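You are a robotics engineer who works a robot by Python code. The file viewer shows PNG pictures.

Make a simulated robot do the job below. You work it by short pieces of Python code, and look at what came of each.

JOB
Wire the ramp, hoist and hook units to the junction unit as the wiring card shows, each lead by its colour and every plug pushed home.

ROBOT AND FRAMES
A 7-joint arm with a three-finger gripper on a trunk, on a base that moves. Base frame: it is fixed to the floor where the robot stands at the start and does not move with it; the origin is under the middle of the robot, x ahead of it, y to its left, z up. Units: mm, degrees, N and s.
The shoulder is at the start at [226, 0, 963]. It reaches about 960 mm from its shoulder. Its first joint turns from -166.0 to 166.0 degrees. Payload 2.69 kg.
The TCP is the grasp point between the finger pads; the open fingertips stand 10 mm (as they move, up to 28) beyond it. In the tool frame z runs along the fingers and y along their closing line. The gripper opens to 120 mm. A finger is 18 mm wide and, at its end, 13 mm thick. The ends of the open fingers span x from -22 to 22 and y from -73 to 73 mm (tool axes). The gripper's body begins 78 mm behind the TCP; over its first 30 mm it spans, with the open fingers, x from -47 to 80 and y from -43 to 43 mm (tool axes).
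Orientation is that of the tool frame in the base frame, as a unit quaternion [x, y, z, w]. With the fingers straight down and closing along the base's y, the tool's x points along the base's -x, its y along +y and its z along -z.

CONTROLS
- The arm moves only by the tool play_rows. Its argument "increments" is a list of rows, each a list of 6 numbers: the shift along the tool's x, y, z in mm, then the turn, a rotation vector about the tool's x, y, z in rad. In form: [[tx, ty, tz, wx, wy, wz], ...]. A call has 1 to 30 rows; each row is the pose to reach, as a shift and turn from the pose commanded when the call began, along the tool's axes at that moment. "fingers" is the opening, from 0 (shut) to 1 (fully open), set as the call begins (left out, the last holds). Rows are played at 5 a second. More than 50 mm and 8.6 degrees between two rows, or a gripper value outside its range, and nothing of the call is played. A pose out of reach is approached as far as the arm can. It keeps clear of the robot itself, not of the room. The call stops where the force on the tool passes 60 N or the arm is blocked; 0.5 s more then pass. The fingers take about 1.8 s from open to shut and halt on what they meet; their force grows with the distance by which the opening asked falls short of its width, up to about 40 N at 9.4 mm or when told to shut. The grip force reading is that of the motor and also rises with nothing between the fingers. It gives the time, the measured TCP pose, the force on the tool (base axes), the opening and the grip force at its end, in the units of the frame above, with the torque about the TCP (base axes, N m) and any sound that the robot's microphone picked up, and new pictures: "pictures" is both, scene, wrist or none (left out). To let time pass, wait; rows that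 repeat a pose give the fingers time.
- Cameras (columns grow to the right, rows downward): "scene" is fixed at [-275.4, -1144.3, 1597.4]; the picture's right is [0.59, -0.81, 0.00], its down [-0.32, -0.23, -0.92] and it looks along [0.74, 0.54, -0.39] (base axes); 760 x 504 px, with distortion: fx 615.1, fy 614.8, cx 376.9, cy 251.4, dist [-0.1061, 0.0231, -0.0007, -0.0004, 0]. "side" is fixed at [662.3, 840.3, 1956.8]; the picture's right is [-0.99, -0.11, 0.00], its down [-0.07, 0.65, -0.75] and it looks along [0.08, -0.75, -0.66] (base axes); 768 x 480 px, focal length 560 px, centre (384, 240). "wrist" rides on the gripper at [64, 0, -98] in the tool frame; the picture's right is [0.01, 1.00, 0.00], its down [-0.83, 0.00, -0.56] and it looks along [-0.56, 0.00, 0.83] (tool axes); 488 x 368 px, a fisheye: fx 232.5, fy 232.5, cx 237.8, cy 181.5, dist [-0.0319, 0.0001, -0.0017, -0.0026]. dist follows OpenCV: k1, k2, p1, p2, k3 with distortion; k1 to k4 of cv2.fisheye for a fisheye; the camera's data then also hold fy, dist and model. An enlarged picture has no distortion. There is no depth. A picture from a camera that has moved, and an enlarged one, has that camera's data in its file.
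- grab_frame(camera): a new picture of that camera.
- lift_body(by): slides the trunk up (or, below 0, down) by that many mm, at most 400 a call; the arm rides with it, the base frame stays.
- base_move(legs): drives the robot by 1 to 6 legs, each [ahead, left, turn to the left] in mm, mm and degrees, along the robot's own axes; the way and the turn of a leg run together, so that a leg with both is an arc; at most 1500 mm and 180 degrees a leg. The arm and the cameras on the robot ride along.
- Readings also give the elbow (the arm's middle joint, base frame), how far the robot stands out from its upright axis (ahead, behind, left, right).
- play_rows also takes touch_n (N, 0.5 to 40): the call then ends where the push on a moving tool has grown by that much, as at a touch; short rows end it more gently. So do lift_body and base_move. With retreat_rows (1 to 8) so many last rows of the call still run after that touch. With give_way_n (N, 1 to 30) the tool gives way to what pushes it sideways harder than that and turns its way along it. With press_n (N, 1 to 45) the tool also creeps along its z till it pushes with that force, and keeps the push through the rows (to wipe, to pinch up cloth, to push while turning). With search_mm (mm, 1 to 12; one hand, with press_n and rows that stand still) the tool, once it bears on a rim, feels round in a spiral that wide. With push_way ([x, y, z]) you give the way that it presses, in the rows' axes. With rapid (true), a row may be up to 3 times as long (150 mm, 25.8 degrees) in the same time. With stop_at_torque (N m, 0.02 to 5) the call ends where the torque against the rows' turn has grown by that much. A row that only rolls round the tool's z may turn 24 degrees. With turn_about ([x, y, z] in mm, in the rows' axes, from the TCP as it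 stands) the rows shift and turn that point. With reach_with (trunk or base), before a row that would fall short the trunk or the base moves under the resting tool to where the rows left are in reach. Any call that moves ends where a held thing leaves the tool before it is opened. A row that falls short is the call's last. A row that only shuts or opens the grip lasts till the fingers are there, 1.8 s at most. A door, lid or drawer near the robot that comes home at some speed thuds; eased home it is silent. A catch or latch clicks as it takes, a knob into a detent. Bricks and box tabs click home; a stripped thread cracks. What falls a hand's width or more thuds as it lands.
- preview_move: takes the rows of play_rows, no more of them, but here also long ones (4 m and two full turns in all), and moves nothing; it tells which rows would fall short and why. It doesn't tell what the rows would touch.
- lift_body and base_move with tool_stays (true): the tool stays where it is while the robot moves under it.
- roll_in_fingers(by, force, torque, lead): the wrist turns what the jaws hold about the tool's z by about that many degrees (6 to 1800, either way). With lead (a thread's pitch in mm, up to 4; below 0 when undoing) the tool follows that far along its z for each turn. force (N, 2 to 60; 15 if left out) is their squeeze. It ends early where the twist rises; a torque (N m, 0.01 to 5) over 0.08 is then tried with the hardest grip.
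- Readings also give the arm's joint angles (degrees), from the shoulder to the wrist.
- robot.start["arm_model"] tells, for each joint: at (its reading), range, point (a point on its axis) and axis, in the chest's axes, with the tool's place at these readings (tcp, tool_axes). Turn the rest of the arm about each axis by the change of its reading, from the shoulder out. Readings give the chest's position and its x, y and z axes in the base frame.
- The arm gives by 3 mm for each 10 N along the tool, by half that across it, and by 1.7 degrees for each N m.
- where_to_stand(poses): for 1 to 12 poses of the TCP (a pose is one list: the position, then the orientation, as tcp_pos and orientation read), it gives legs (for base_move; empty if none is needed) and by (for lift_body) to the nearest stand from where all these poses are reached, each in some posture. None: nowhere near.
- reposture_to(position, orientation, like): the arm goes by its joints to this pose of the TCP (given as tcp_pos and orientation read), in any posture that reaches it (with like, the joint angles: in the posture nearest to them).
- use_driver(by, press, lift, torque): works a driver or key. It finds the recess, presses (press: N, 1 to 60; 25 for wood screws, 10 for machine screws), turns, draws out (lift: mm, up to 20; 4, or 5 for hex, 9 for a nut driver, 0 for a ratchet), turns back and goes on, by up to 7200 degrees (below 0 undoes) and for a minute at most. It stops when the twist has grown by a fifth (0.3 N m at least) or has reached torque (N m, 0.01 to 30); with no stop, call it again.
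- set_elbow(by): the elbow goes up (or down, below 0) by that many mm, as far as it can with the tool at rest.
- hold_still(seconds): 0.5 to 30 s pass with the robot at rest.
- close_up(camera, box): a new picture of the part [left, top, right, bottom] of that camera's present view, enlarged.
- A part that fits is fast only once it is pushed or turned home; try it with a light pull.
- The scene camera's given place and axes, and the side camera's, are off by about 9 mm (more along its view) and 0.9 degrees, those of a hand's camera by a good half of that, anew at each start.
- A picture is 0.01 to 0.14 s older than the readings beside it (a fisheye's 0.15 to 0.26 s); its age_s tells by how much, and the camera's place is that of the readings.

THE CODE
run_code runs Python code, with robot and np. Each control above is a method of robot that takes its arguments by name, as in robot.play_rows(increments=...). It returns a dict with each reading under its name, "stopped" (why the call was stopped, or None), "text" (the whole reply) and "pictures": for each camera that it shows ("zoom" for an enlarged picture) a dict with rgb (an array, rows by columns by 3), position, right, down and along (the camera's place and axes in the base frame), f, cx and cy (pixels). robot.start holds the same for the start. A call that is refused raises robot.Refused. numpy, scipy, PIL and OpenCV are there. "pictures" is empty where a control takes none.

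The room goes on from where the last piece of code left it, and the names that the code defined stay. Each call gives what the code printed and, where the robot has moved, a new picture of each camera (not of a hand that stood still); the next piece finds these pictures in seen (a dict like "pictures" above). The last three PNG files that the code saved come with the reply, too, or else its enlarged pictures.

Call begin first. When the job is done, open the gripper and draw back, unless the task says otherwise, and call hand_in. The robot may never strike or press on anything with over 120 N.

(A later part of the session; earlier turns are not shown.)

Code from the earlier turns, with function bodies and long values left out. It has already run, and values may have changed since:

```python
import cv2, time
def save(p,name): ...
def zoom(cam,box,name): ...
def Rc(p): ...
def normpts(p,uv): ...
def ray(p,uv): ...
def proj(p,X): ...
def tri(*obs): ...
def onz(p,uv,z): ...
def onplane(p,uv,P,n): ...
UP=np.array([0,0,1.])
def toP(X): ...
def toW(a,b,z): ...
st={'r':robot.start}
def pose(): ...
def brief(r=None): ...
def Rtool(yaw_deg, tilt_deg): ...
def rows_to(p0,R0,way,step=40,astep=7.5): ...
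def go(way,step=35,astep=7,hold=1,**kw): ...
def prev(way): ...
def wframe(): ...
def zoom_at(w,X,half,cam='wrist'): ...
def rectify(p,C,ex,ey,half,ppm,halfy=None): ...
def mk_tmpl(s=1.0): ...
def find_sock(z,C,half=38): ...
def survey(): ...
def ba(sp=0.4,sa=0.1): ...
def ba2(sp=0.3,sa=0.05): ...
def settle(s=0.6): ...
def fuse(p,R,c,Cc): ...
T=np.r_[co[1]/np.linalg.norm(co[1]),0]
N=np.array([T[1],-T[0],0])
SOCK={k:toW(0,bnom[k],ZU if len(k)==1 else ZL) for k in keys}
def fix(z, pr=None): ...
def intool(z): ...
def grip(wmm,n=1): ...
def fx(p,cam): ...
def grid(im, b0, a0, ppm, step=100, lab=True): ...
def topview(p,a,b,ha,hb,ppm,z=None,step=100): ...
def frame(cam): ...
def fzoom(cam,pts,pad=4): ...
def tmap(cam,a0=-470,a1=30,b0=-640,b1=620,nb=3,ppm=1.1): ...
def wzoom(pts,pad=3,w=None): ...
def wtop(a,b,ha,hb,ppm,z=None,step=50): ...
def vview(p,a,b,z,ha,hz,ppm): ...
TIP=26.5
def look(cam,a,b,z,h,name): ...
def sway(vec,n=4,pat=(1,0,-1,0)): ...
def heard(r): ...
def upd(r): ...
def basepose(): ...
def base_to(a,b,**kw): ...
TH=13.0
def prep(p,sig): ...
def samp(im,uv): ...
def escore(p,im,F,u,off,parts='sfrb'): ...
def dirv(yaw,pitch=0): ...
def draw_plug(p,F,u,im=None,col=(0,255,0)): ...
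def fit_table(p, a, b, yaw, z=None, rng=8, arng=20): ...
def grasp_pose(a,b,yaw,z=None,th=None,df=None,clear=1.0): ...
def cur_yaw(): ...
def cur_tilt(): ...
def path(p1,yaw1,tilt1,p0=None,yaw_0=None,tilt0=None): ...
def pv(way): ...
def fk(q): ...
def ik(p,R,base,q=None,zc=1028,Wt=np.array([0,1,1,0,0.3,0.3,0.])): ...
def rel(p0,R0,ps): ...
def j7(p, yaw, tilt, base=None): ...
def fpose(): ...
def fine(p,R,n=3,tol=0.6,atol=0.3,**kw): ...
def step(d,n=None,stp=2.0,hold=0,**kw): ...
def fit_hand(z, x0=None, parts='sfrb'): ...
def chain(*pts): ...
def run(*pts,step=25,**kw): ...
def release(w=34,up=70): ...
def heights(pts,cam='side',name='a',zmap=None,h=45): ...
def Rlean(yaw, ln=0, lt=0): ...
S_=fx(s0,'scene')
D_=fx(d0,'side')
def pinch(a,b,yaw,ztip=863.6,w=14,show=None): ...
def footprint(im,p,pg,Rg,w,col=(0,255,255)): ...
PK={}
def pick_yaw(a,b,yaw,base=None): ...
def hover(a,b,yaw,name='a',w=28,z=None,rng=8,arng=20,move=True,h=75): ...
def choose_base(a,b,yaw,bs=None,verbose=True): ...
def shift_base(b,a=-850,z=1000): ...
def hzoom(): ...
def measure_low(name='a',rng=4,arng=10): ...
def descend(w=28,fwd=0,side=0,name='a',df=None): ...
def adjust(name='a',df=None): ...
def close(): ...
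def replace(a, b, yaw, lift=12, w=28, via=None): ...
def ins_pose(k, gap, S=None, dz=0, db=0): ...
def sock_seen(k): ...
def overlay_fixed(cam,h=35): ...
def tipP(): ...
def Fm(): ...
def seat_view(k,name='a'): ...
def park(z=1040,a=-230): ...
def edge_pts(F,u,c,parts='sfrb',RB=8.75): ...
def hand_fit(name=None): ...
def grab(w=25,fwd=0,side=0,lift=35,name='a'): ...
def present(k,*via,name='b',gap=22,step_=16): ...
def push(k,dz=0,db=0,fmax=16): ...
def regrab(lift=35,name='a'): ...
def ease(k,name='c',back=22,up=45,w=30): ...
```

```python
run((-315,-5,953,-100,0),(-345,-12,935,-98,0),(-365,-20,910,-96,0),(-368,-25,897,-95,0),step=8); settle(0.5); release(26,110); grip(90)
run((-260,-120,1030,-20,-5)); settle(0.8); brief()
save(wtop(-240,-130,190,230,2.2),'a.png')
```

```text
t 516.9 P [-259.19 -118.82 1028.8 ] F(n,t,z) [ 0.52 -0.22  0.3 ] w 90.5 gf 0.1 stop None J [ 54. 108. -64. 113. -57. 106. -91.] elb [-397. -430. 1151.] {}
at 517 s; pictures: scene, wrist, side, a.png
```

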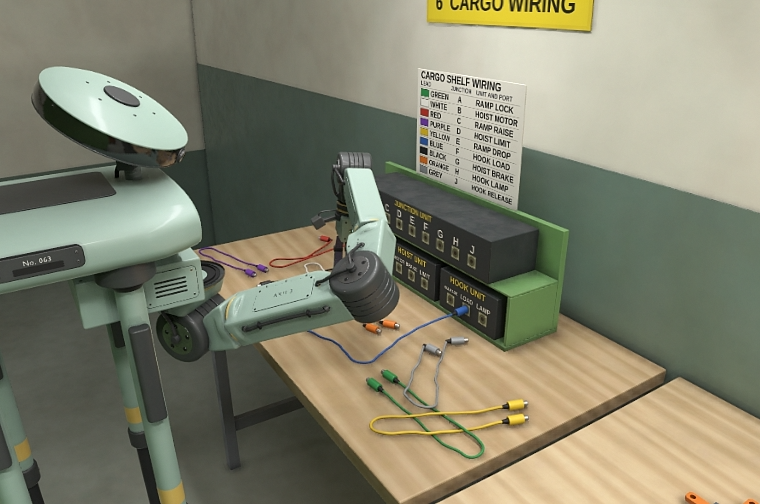

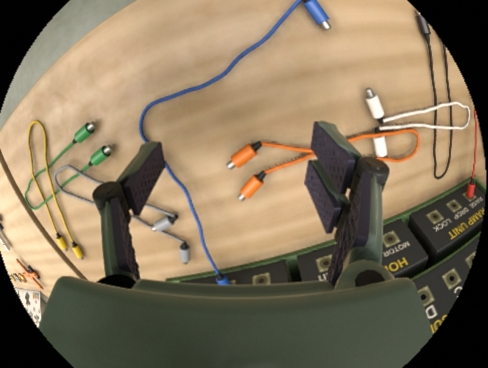

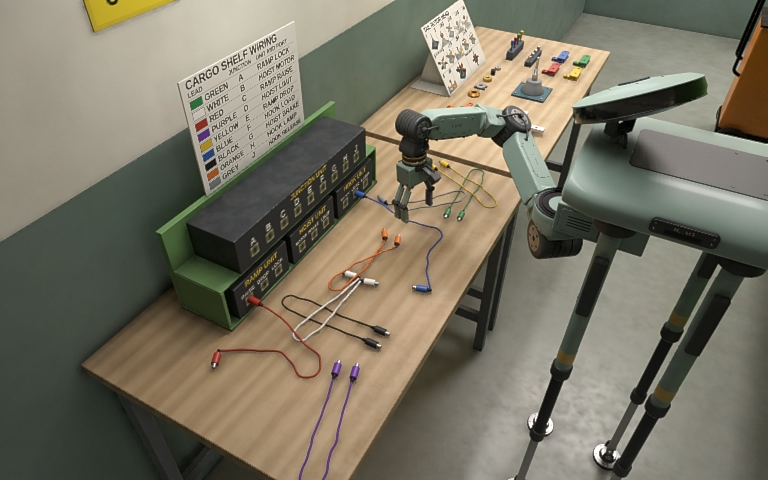

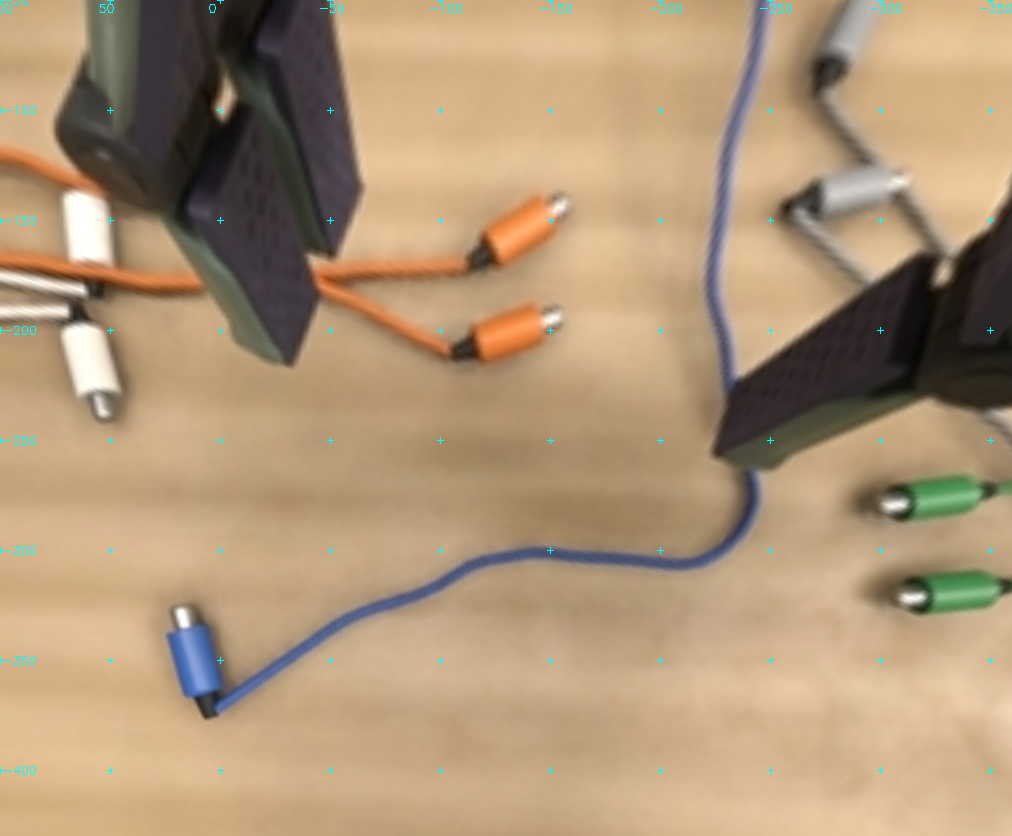

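```python
hover(-62,-284,-22,w=24)
```

```text
plug [ -67.93 -284.03  -26.47] 3.41
t 521.8 P [ -75.03 -279.63  969.5 ] F(n,t,z) [ 0.79 -0.86 -0.8 ] w 46.1 gf 0.0 stop None J [  59.  104.  -77.   96.  -86.   95. -120.] elb [-415. -456. 1118.] {}
at 522 s; pictures: scene, wrist, side, a.png
```

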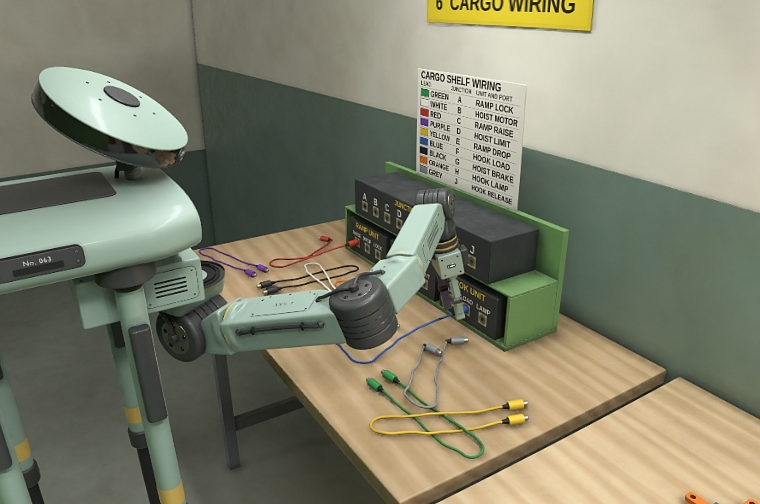

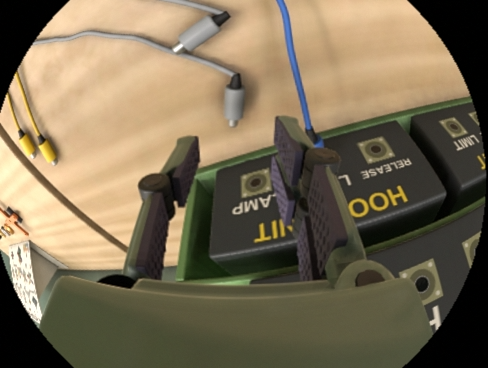

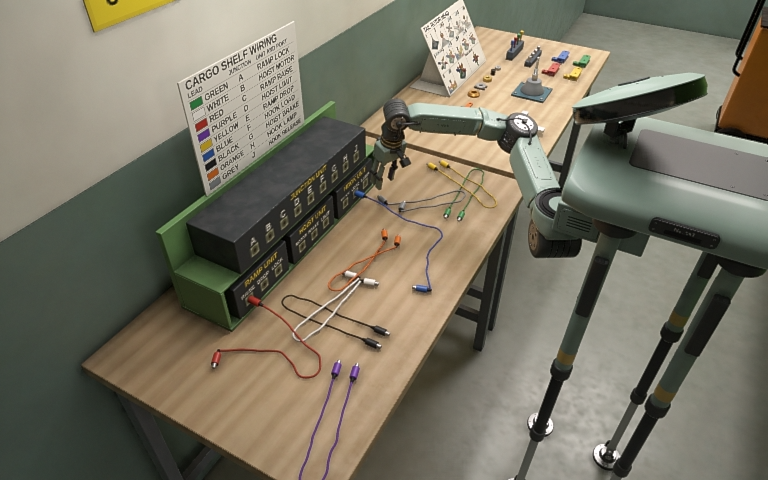

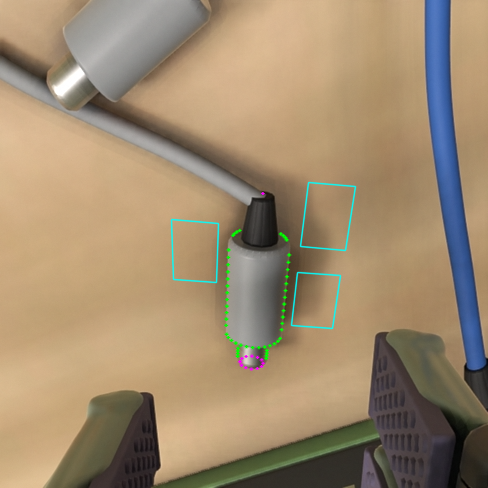

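```python
grab(25,lift=35)
present('release',(-95,-275,975,-15,TH),(-100,-175,975,0,TH))
```

```text
plug [ -68.35 -283.02  -27.22] 3.67 F [-21.66   0.8   29.36] u [-0.97 -0.01  0.23] df 27.8 tcp z 894.7
plug [ -69.55 -282.62  -26.77] 3.77 F [-23.19  -0.02  27.71] u [-0.98  0.    0.22] df 28.7 tcp z 892.9
closed 17.7 39.7
in hand [-0.37  0.17  0.07] 3.67 [-22.83   0.77  27.63]
in hand [-0.42  0.04 -0.24] 4.17 [-22.79   0.64  27.62]
t 542.0 P [ -61.91 -170.53  930.5 ] F(n,t,z) [ 0.   0.  -1.4] w 17.7 gf 39.6 stop None J [  50.  101.  -80.   98.  -87.   89. -131.] elb [-366. -423. 1103.] {}
socket [-0.   -0.01 -1.16] 0.88
at 542 s; pictures: scene, wrist, side, a.png, b.png
```

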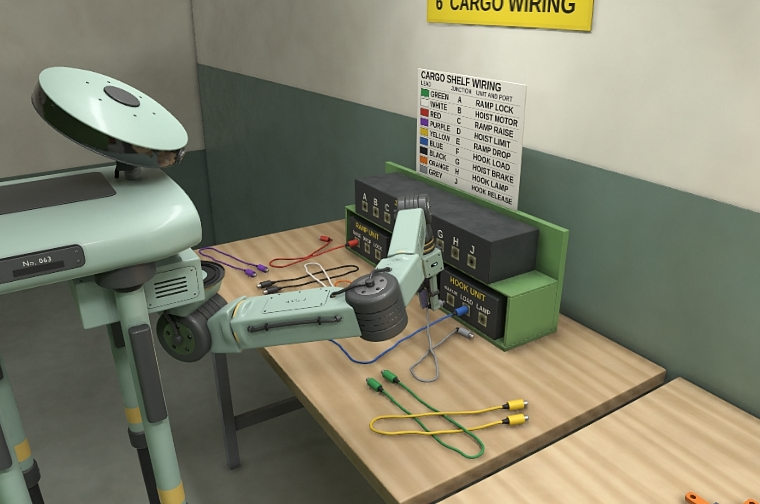

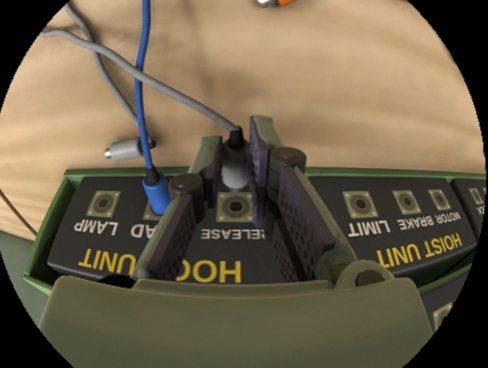

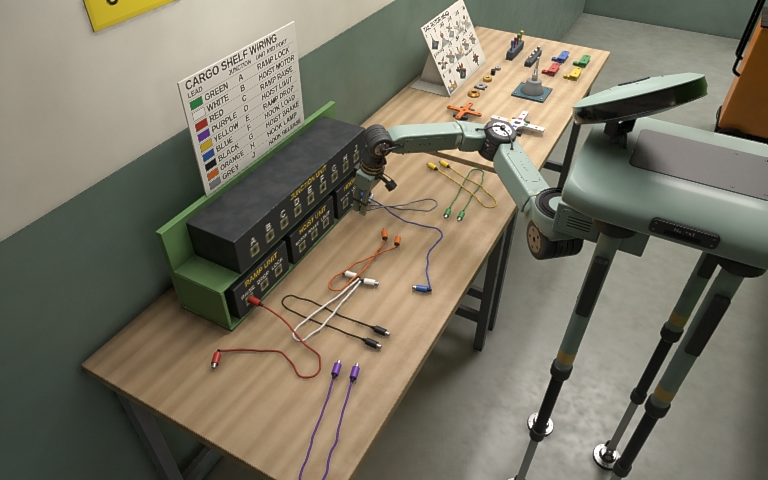

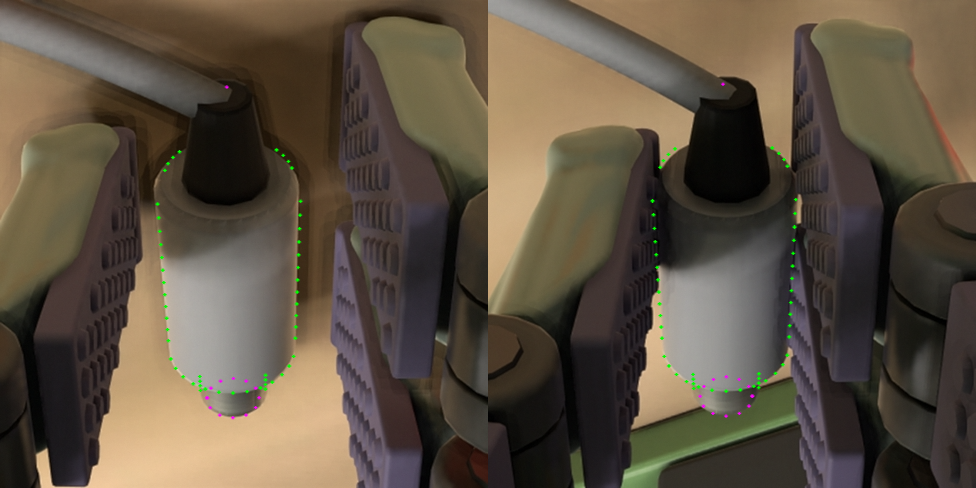

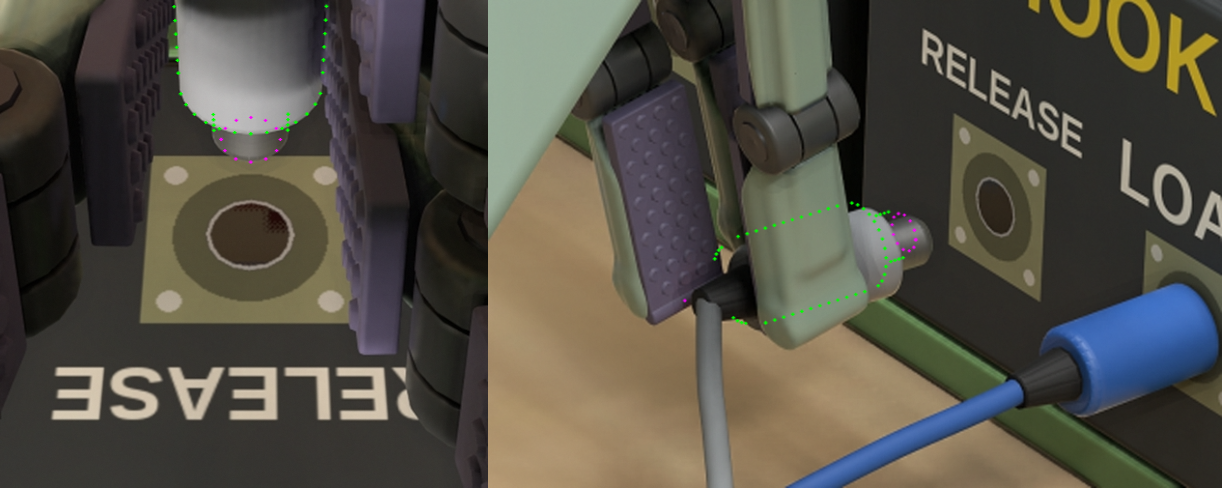

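```python
def tip_score(p,im,F,u,off):
    c=np.array(p['position']); P,Nn,W=edge_pts(F,u,c,'fb')
    v=F-c; n=v-(v@u)*u; n/=np.linalg.norm(n); s=np.cross(u,n); P=list(P);Nn=list(Nn);W=list(W)
    for a in np.radians(np.linspace(-60,60,7)):
        o=-n*np.cos(a)+s*np.sin(a); X=F+u*10.3+o*4.3; m=np.cross(np.cross(u,o),X-c); m/=np.linalg.norm(m); P.append(X);Nn.append(m);W.append(1.3)
    for sg in(-1,1):
        for t in(-1.5,-3,-4.5): P.append(F+u*t+sg*s*8.75); Nn.append(s); W.append(1.3)
    P=np.array(P);Nn=np.array(Nn);W=np.array(W); uv=proj(p,np.vstack([P+Nn*off,P-Nn*off])); c=samp(im,uv); k=len(P)
    return (W*np.sqrt(np.linalg.norm(c[:k]-c[k:],axis=1)+1)).sum()/W.sum()
def two_cam(k,cam='scene',name='b'):
    X,mx,z=sock_seen(k); ok=X is not None and mx>0.72 and np.linalg.norm(X-SOCK[k])<5
    sh=SOCK[k]-X if ok else np.zeros(3)
    F=z['tp']+z['tR']@PK['Fh']; u=z['tR']@PK['uh']; d=F-z['position']; d/=np.linalg.norm(d)
    zs=fzoom(cam,[F+N*i*30+T*j*30+UP*l*15 for i in(-1,1) for j in(-1,1) for l in(-1,1)]); ppm=zs['f']/np.linalg.norm(F-zs['position']); im=prep(zs,0.35*ppm)
    ts=np.arange(-6,8.01,0.2); sc=np.array([tip_score(zs,im,F+sh+t*d,u,0.6) for t in ts]); t=ts[np.argmax(sc)]
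    e=sh+t*d; PK['e']=e; PK['S']=SOCK[k]-e
    print('socket ok',ok,round(mx,2),'t',round(t,1),'score',round(sc.max(),2),round(np.median(sc),2),'true-read (a,b,z)',np.array([e@N,e@T,e[2]]))
    save(np.hstack([draw_plug(z,F,u),cv2.resize(draw_plug(zs,F+e,u),(734,488))]),name+'.png')
def present(k,*via,name='b',gap=20,step_=16,cam='scene'):
    p,R=ins_pose(k,gap)
    if via: run(*via,step=step_)
    go([(p+UP*25-N*8,R),(p,R)],step=12,touch_n=6); settle(0.6); hand_fit(); p,R=ins_pose(k,gap); fine(p,R,tol=1.2,n=1); brief()
    two_cam(k,cam,name)
def push(k,dz=0,db=0,fmax=16):
    S=PK['S']; p,R=ins_pose(k,4,S,dz,db); p0,R0=fpose()
    upd(robot.play_rows(increments=rel(p0,R0,rows_to(p0,R0,[(p,R)],6,2)),touch_n=5)); settle(0.5); fine(p,R,tol=1.0,n=2,touch_n=5); print('tip',tipP()-toP(S))
    snap=False
    r=step(N*9,stp=1,hold=3,touch_n=10); snap|='snap' in r['text']; t=tipP()-toP(S); print('tip',t,Fm(),bool(r['stopped']))
    if t[0]<1.7: print('NOT ENTERED'); return False
    for i in range(7):
        d=5 if i==0 else 1.5
        r=step(N*d,stp=1,hold=3,touch_n=16); snap|='snap' in r['text']; t=tipP()-toP(S); print('tip',t,Fm(),bool(r['stopped']))
        if (snap and Fm()[0]<-13.5) or Fm()[0]<-fmax-4: break
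    print('snap',snap); return snap
two_cam('release')
if abs(PK['e']).max()<4 and push('release'): ease('release')
```

```text
socket ok True 0.88 t 5.8 score 3.98 1.85 true-read (a,b,z) [ 4.21 -0.02 -2.83]
tip [-4.33  0.36  0.25]
tip [3.7  0.11 0.55] [-3.64 -0.82  0.07] False
tip [6.86 0.29 0.4 ] [-8.11 -0.78 -0.32] False
tip [ 7.55 -0.11 -0.1 ] [-11.14  -0.45  -0.26] False
tip [ 8.63 -0.41  0.16] [-13.77  -1.37  -0.52] False
   >> heard: snap
tip [11.4  -0.32  0.02] [-10.24  -0.91  -0.67] False
tip [11.32 -0.08 -0.21] [-10.25  -0.62  -0.5 ] False
tip [11.99  0.32  0.16] [-17.01  -0.46  -0.47] False
snap True
pull [ 7.89 -0.63  3.19] [ 3.38  0.73 -0.47]
t 565.7 P [ -93.19 -168.49 1006.3 ] F(n,t,z) [-0.61 -0.36  0.8 ] w 30.4 gf 0.2 stop None J [  52.  107.  -73.   99.  -80.   95. -130.] elb [-385. -424. 1141.] {}
at 566 s; pictures: scene, wrist, side, b.png, c.png
```

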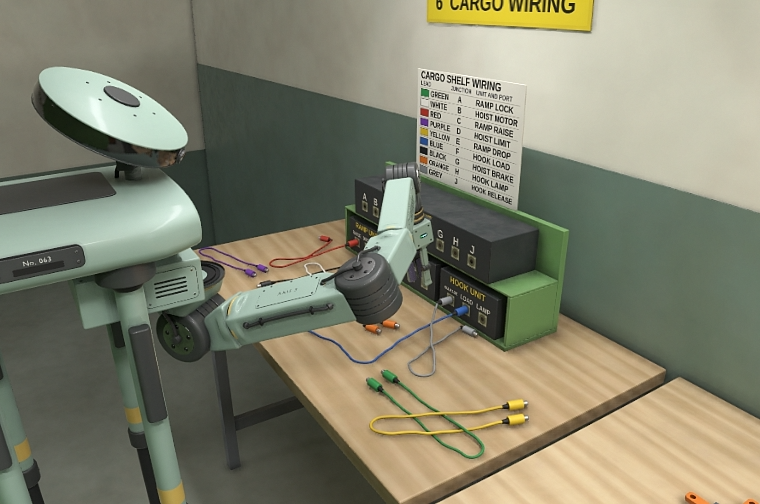

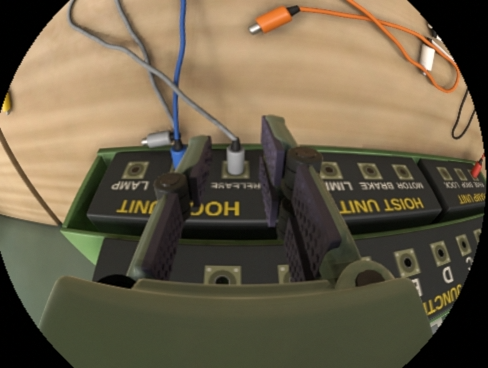

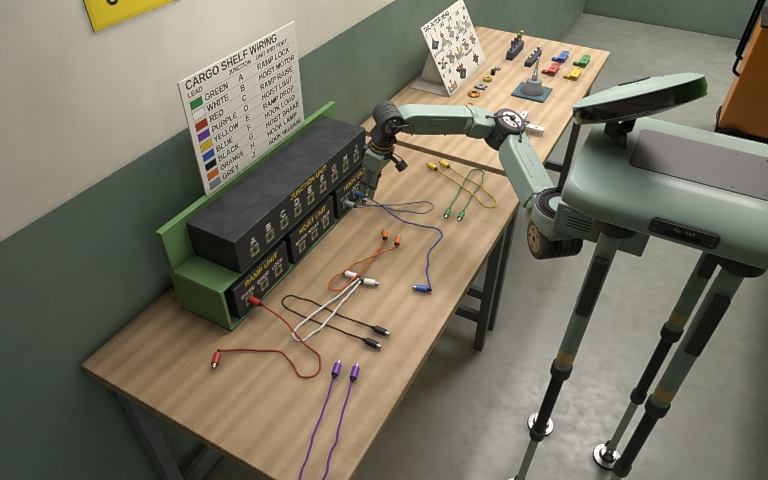

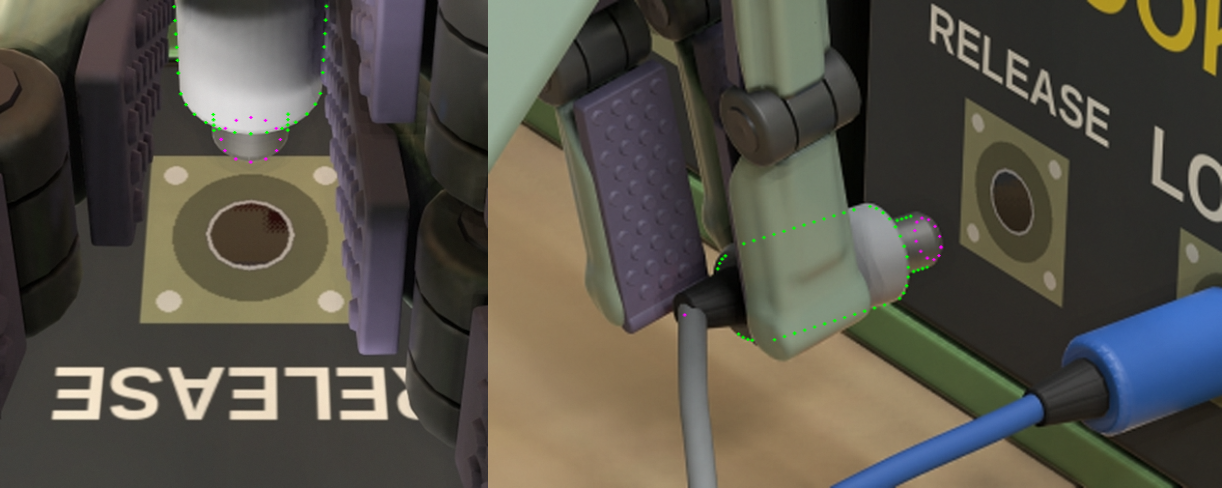

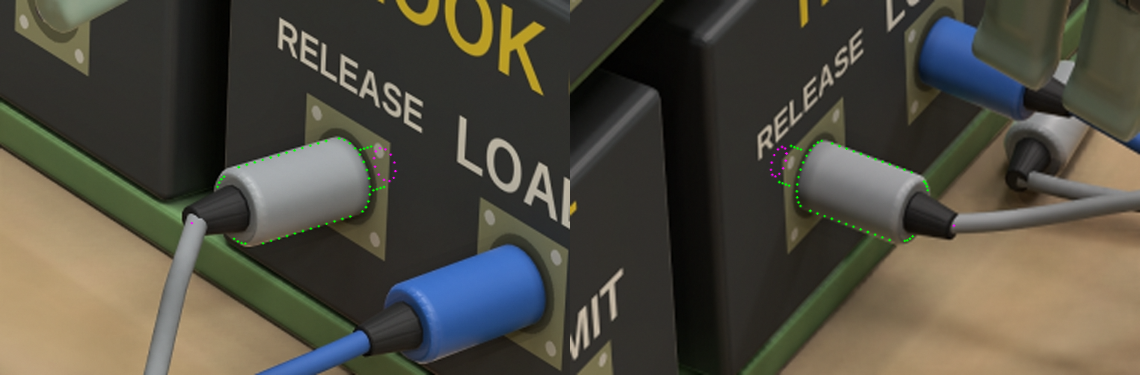

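```python
grip(100); run((-170,-310,1010,-10,-5)); settle(0.8)
save(wtop(-170,-320,160,130,3),'a.png'); look('scene',-130,-300,885,110,'b');
```

```text
at 570 s; pictures: scene, wrist, side, a.png, b.png
```

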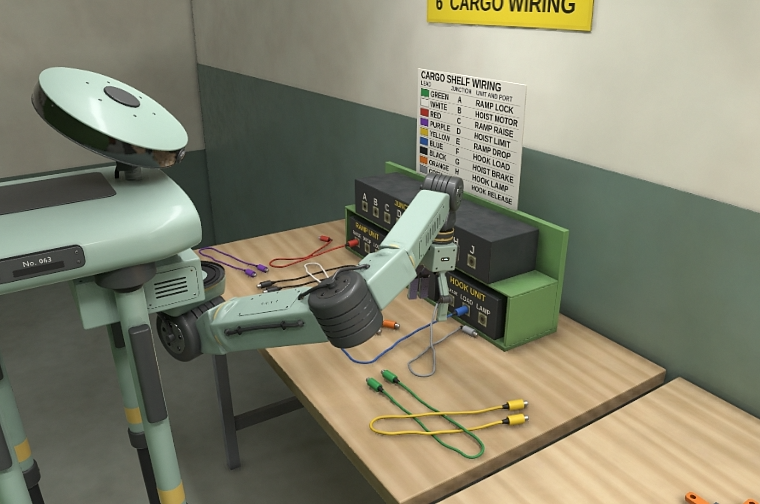

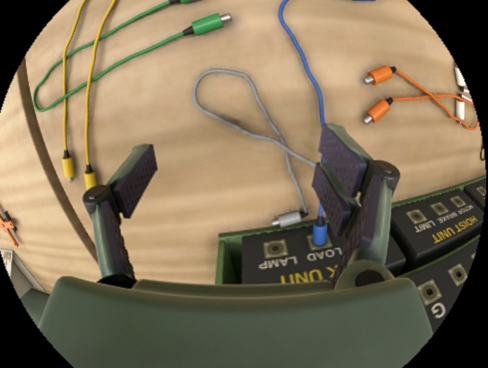

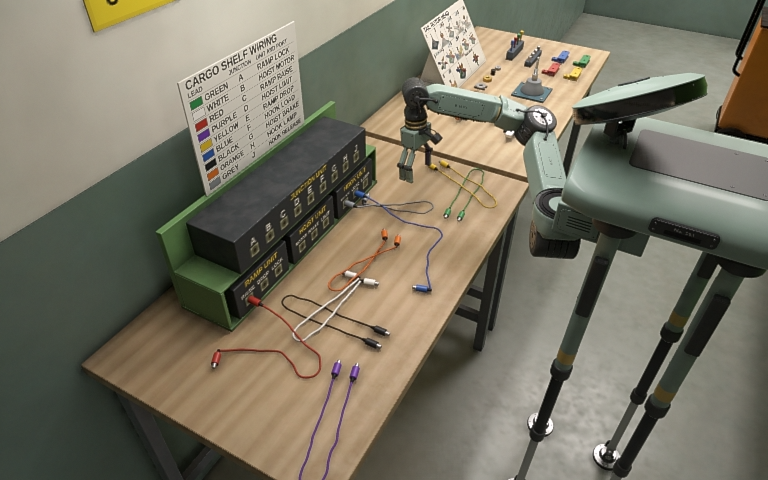

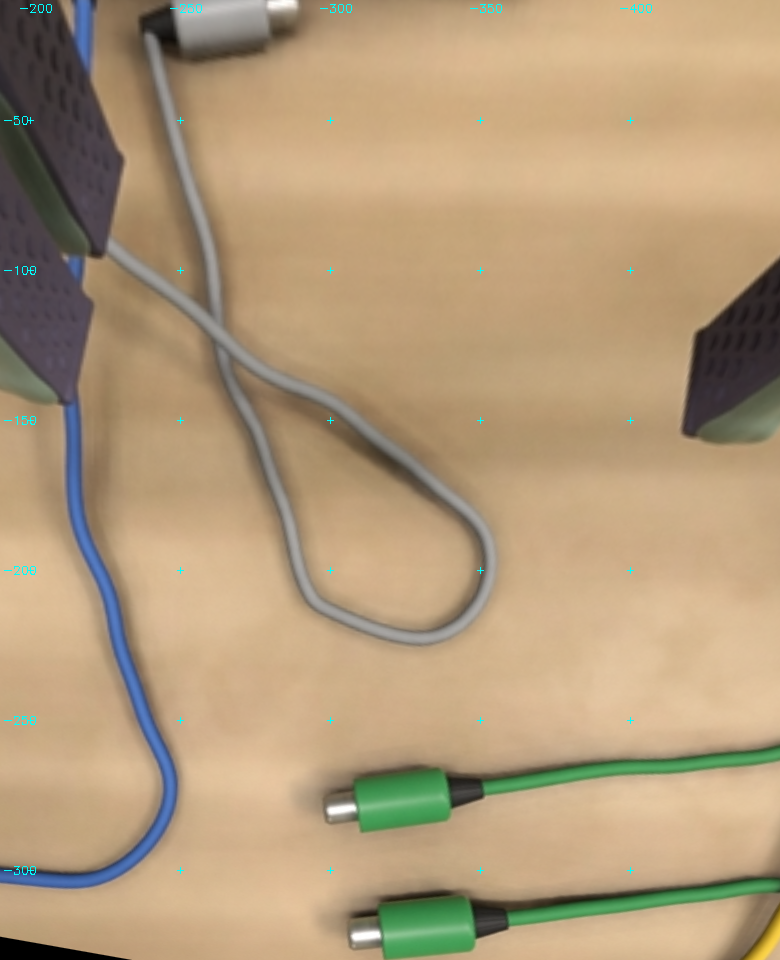

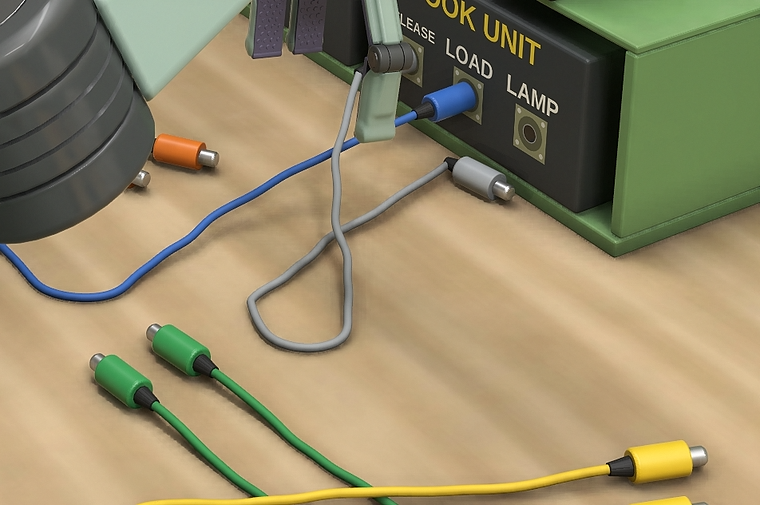

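```python
def pinch(a,b,yaw,ztip=863.6,w=14,show=None,tilt=0):
    grip(w); R=Rtool(yaw,tilt); pg=toW(a,b,ztip+22*abs(np.sin(np.radians(tilt))))-R[:,2]*TIP
    run((pg+UP*70,yaw,tilt)); go((pg+UP*25,R),step=15,touch_n=5); settle(0.5); fine(pg+UP*25,R,tol=1,n=2)
    r=step(pg-fpose()[0],stp=3,touch_n=4)
    if r['stopped']: print('touch',toP(r['tcp_pos'])); step(UP*1.0)
    settle(0.5)
    if show: zoom('wrist',[170,70,310,210],show)
    grip(0); settle(0.5); brief()
pinch(-64,-251,12,ztip=863,w=15,show='a',tilt=6)
run((-90,-265,905,5,6),(-105,-320,935,-15,4),(-125,-390,950,-35,0),(-140,-420,940,-45,0),step=10); settle(); brief()
look('scene',-130,-340,895,120,'b');
```

```text
STOPPED stopped in row 4: the force on the tool changed by as much as was asked; the commanded pose now lies on the row's line, as far along as the tool got
touch [ -65.49 -252.05  919.1 ]
t 581.3 P [ -65.59 -252.32  916.3 ] F(n,t,z) [-0.56 -0.99 -0.8 ] w 0.0 gf 32.9 stop None J [  55.  100.  -81.   91.  -83.   94. -154.] elb [-390. -448. 1090.] {}
t 587.2 P [-139.96 -421.43  939.7 ] F(n,t,z) [ 0.21 -0.24  0.8 ] w 0.0 gf 32.2 stop None J [  73.  103.  -81.   90.  -77.   99. -116.] elb [-485. -501. 1112.] {}
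at 587 s; pictures: scene, wrist, side, a.png, b.png
```

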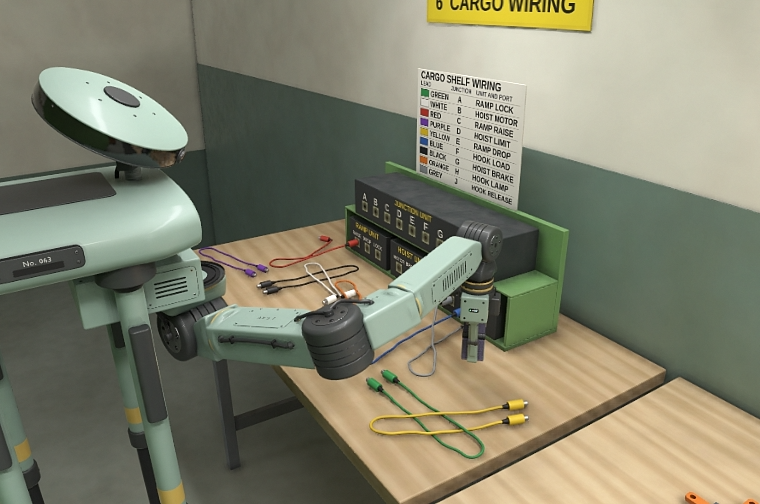

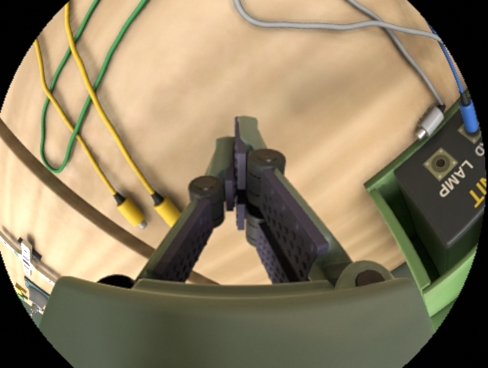

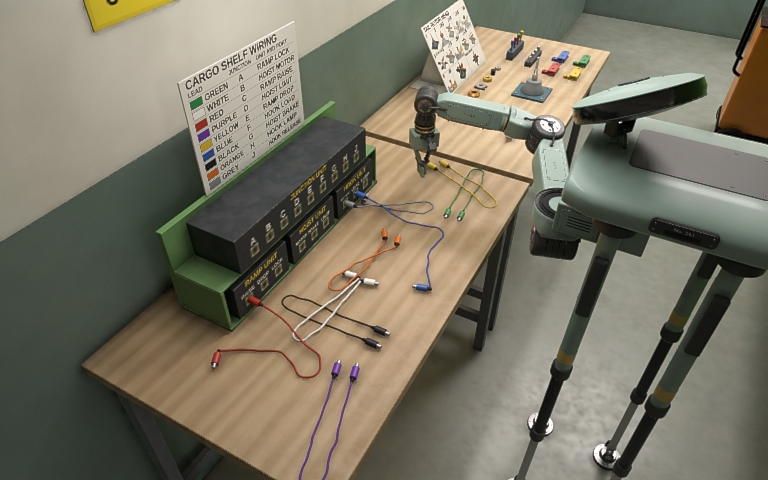

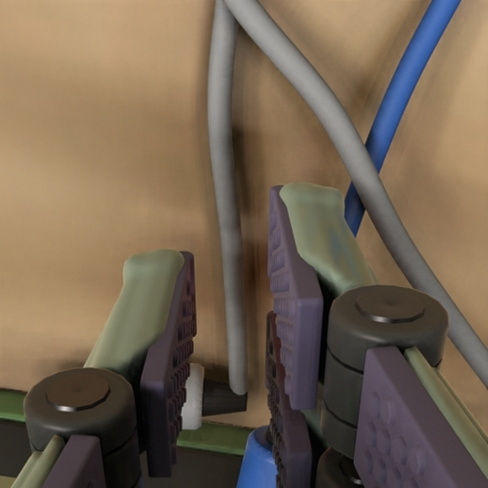

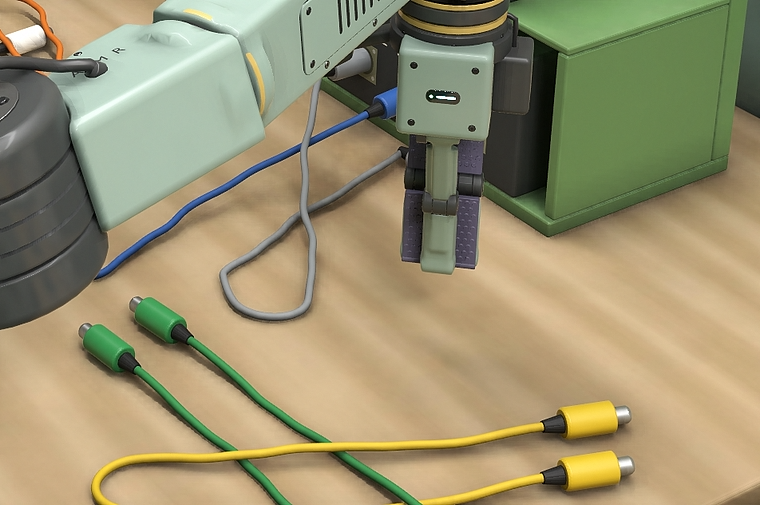

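```python
def pinch(a,b,yaw,ztip=863.6,w=14,show=None,tilt=0):
    grip(w); R=Rtool(yaw,tilt); pg=toW(a,b,ztip+22*abs(np.sin(np.radians(tilt))))-R[:,2]*TIP
    run((pg+UP*70,yaw,tilt)); r=go((pg+UP*25,R),step=15,touch_n=4)
    if r['stopped']: step(UP*15,stp=5); raise RuntimeError('touched on the way down')
    settle(0.5); fine(pg+UP*25,R,tol=1.5,n=1)
    r=step(pg-fpose()[0],stp=3,touch_n=4)
    if r['stopped']:
        print('touch',toP(r['tcp_pos']),toP(pg)); step(UP*1.0)
        if r['tcp_pos'][2]>pg[2]+4: raise RuntimeError('touched early')
    settle(0.5)
    if show: zoom('wrist',[170,70,310,210],show)
    grip(0); settle(0.5); brief()
    if st['r']['grip_width']<1.5: raise RuntimeError('empty pinch')
run((-170,-380,1000,-10,0)); seat_view('load','c')
pinch(-172,-284,15,ztip=862.8,w=16,show='a')
run((-200,-295,930,10,0),(-215,-320,985,-10,0),(-210,-360,990,-30,0),step=10); settle(); brief()
look('scene',-140,-340,915,130,'b');
```

```text
t 599.2 P [-171.53 -283.26  890.5 ] F(n,t,z) [ 0.1 -0.5  1. ] w 2.1 gf 40.0 stop None J [  69.   99.  -82.  109.  -79.   95. -154.] elb [-465. -496. 1090.] {}
t 604.0 P [-211.03 -359.9   988.6 ] F(n,t,z) [-0.17  0.15 -0.9 ] w 2.2 gf 39.9 stop None J [  81.  110.  -75.  105.  -67.   99. -121.] elb [-533. -503. 1155.] {}
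at 604 s; pictures: scene, wrist, side, c.png, a.png, b.png
```

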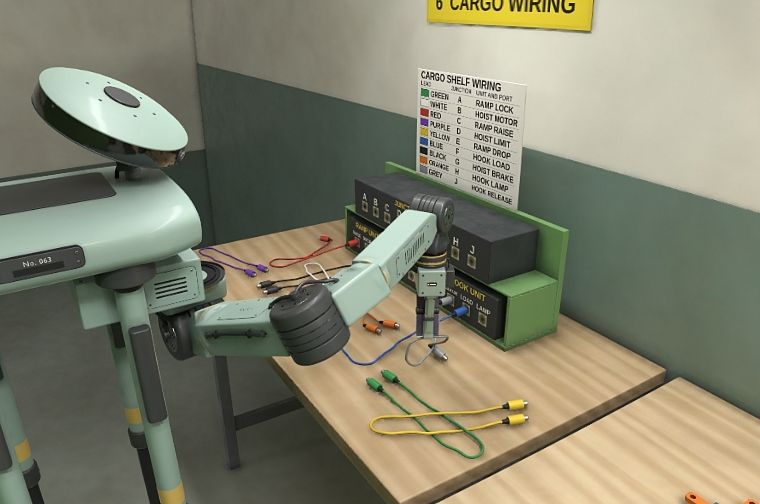

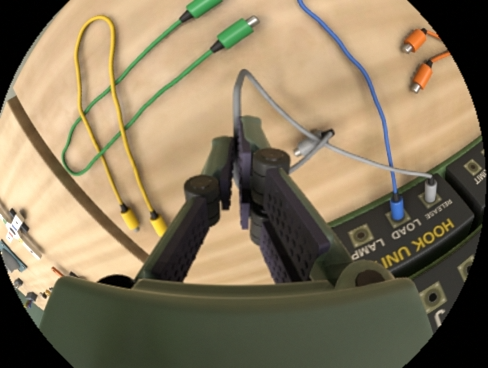

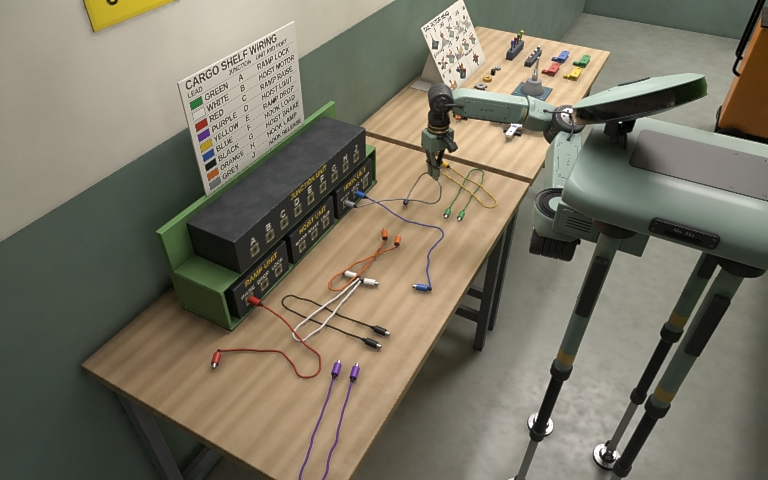

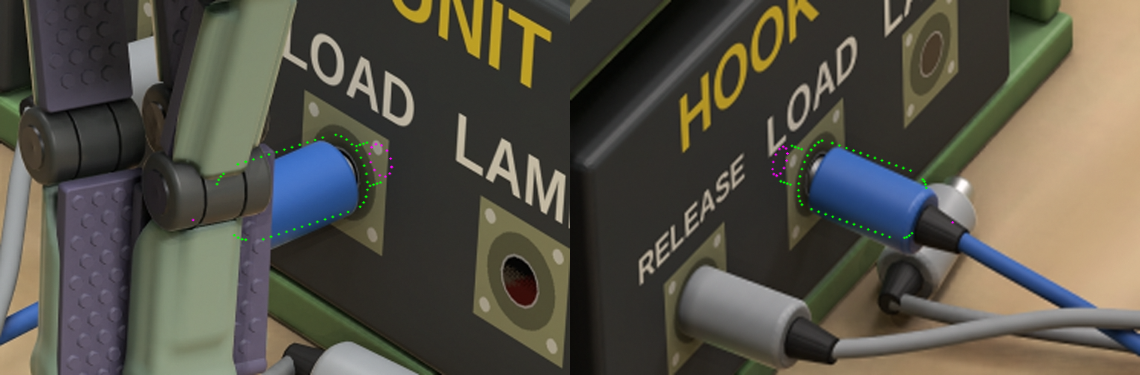

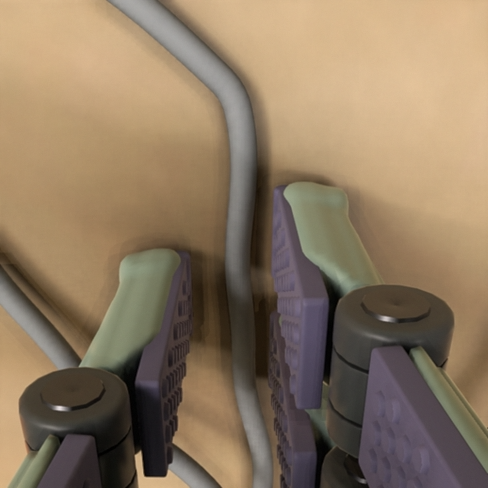

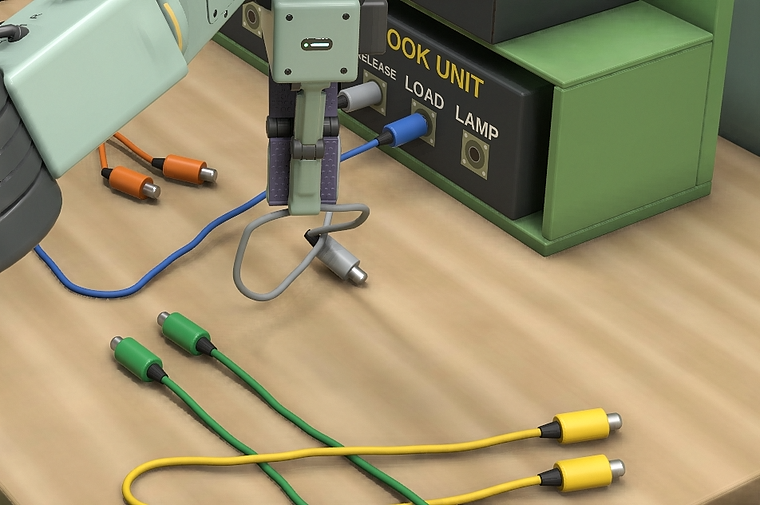

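```python
run((-195,-385,1030,-40,0),(-190,-410,1030,-50,0),step=10); settle(1.5); brief()
look('scene',-140,-370,925,130,'b'); look('side',-140,-370,925,130,'a');
```

```text
t 607.9 P [-188.31 -409.59 1030.4 ] F(n,t,z) [ 0.79  0.44 -0.5 ] w 2.0 gf 39.9 stop None J [  80.  114.  -77.   92.  -65.  102. -111.] elb [-530. -492. 1182.] {}
at 608 s; pictures: scene, wrist, side, b.png, a.png
```

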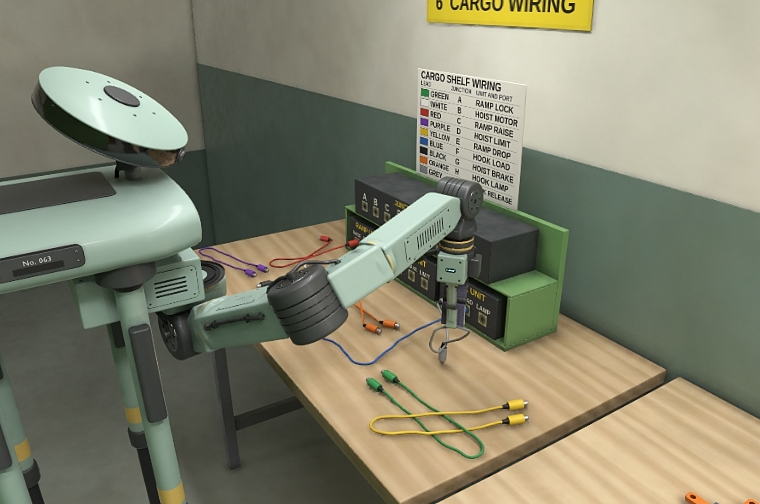

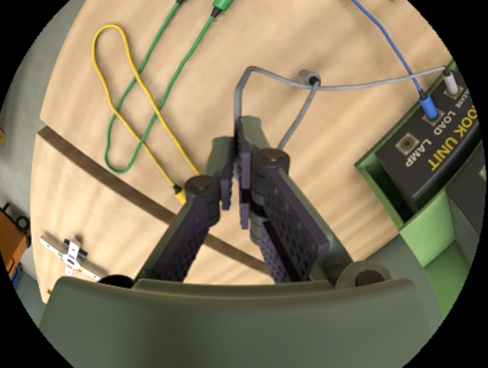

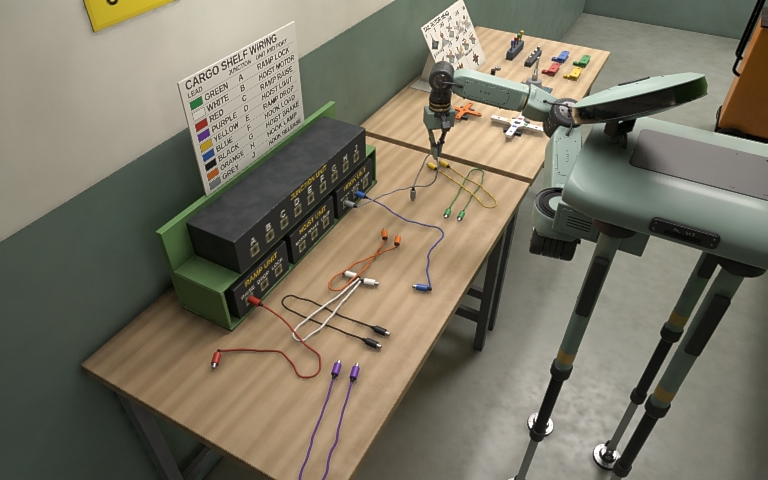

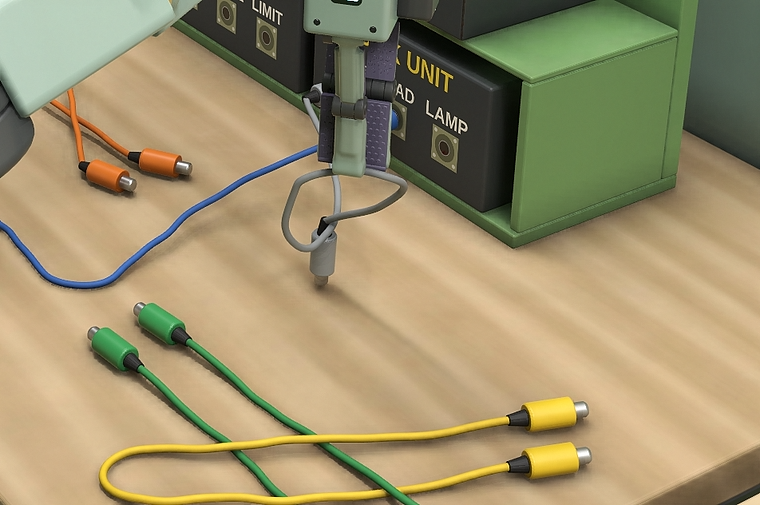

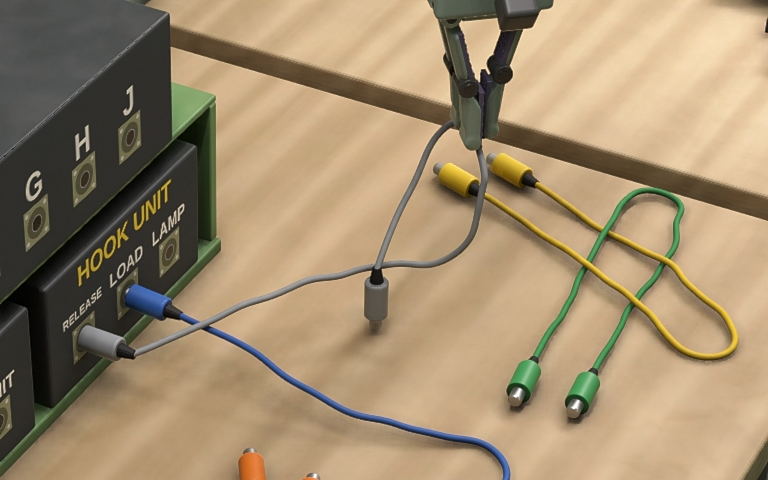

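```python
X=tri((S_,(443,346)),(D_,(413,188)))[0]; print(toP(X)); a,b,z=toP(X)
look('side',a,b,z,22,'a'); look('scene',a,b,z,22,'b'); save(wzoom([X+d for d in (N*30,-N*30,T*30,-T*30)]),'c.png')
```

```text
[-148.98 -337.3   910.03]
at 608 s; pictures: a.png, b.png, c.png
```

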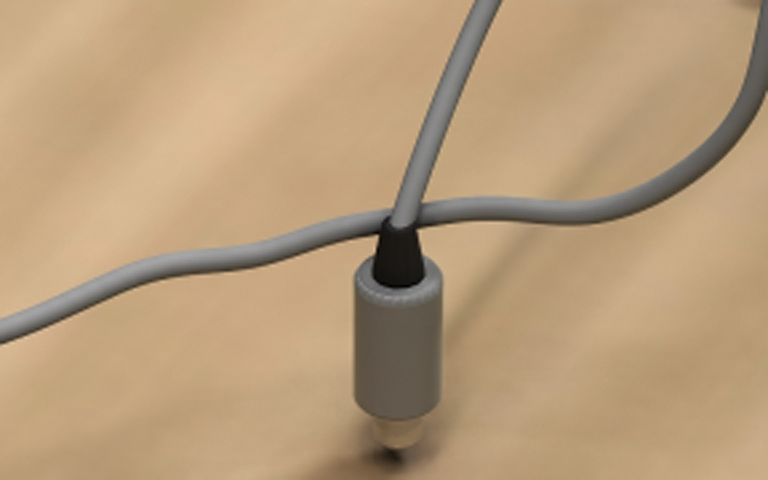

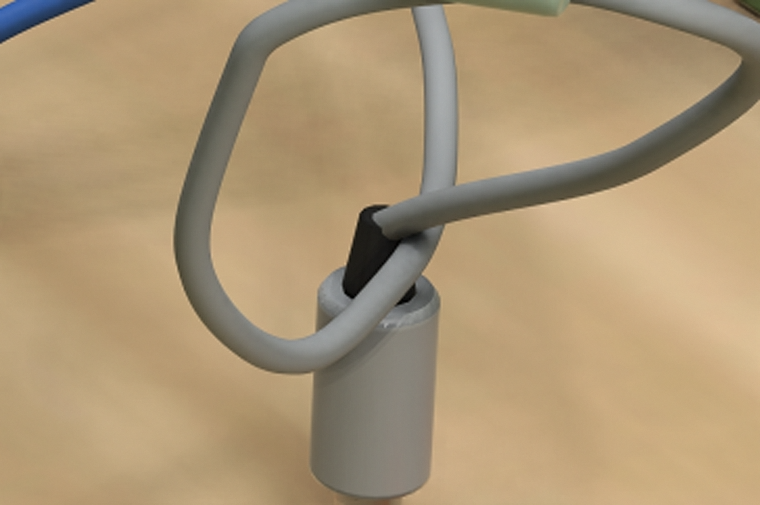

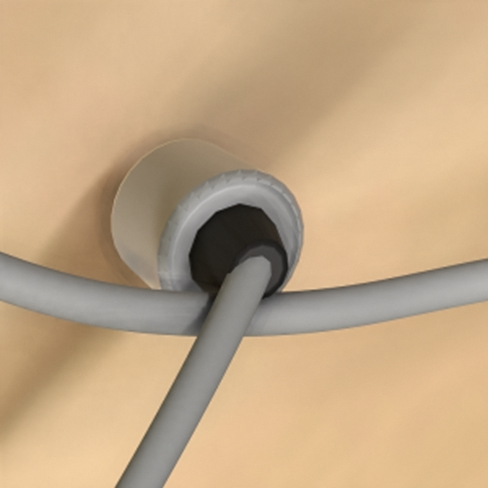

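```python
way=[(toW(-175,-400,1080),Rlean(-50,5)),(toW(-160,-390,1125),Rlean(-55,10))]; print(pv(way))
go(way,step=8,touch_n=3); settle(1.5); brief()
look('scene',-140,-370,980,130,'b'); look('side',-140,-370,980,130,'a');
```

```text
True
t 614.5 P [-161.16 -391.8  1125.  ] F(n,t,z) [ 0.05  1.43 -0.6 ] w 2.0 gf 39.8 stop None J [  76.  115.  -64.   85.  -68.  106. -105.] elb [-511. -481. 1192.] {}
at 614 s; pictures: scene, wrist, side, b.png, a.png
```

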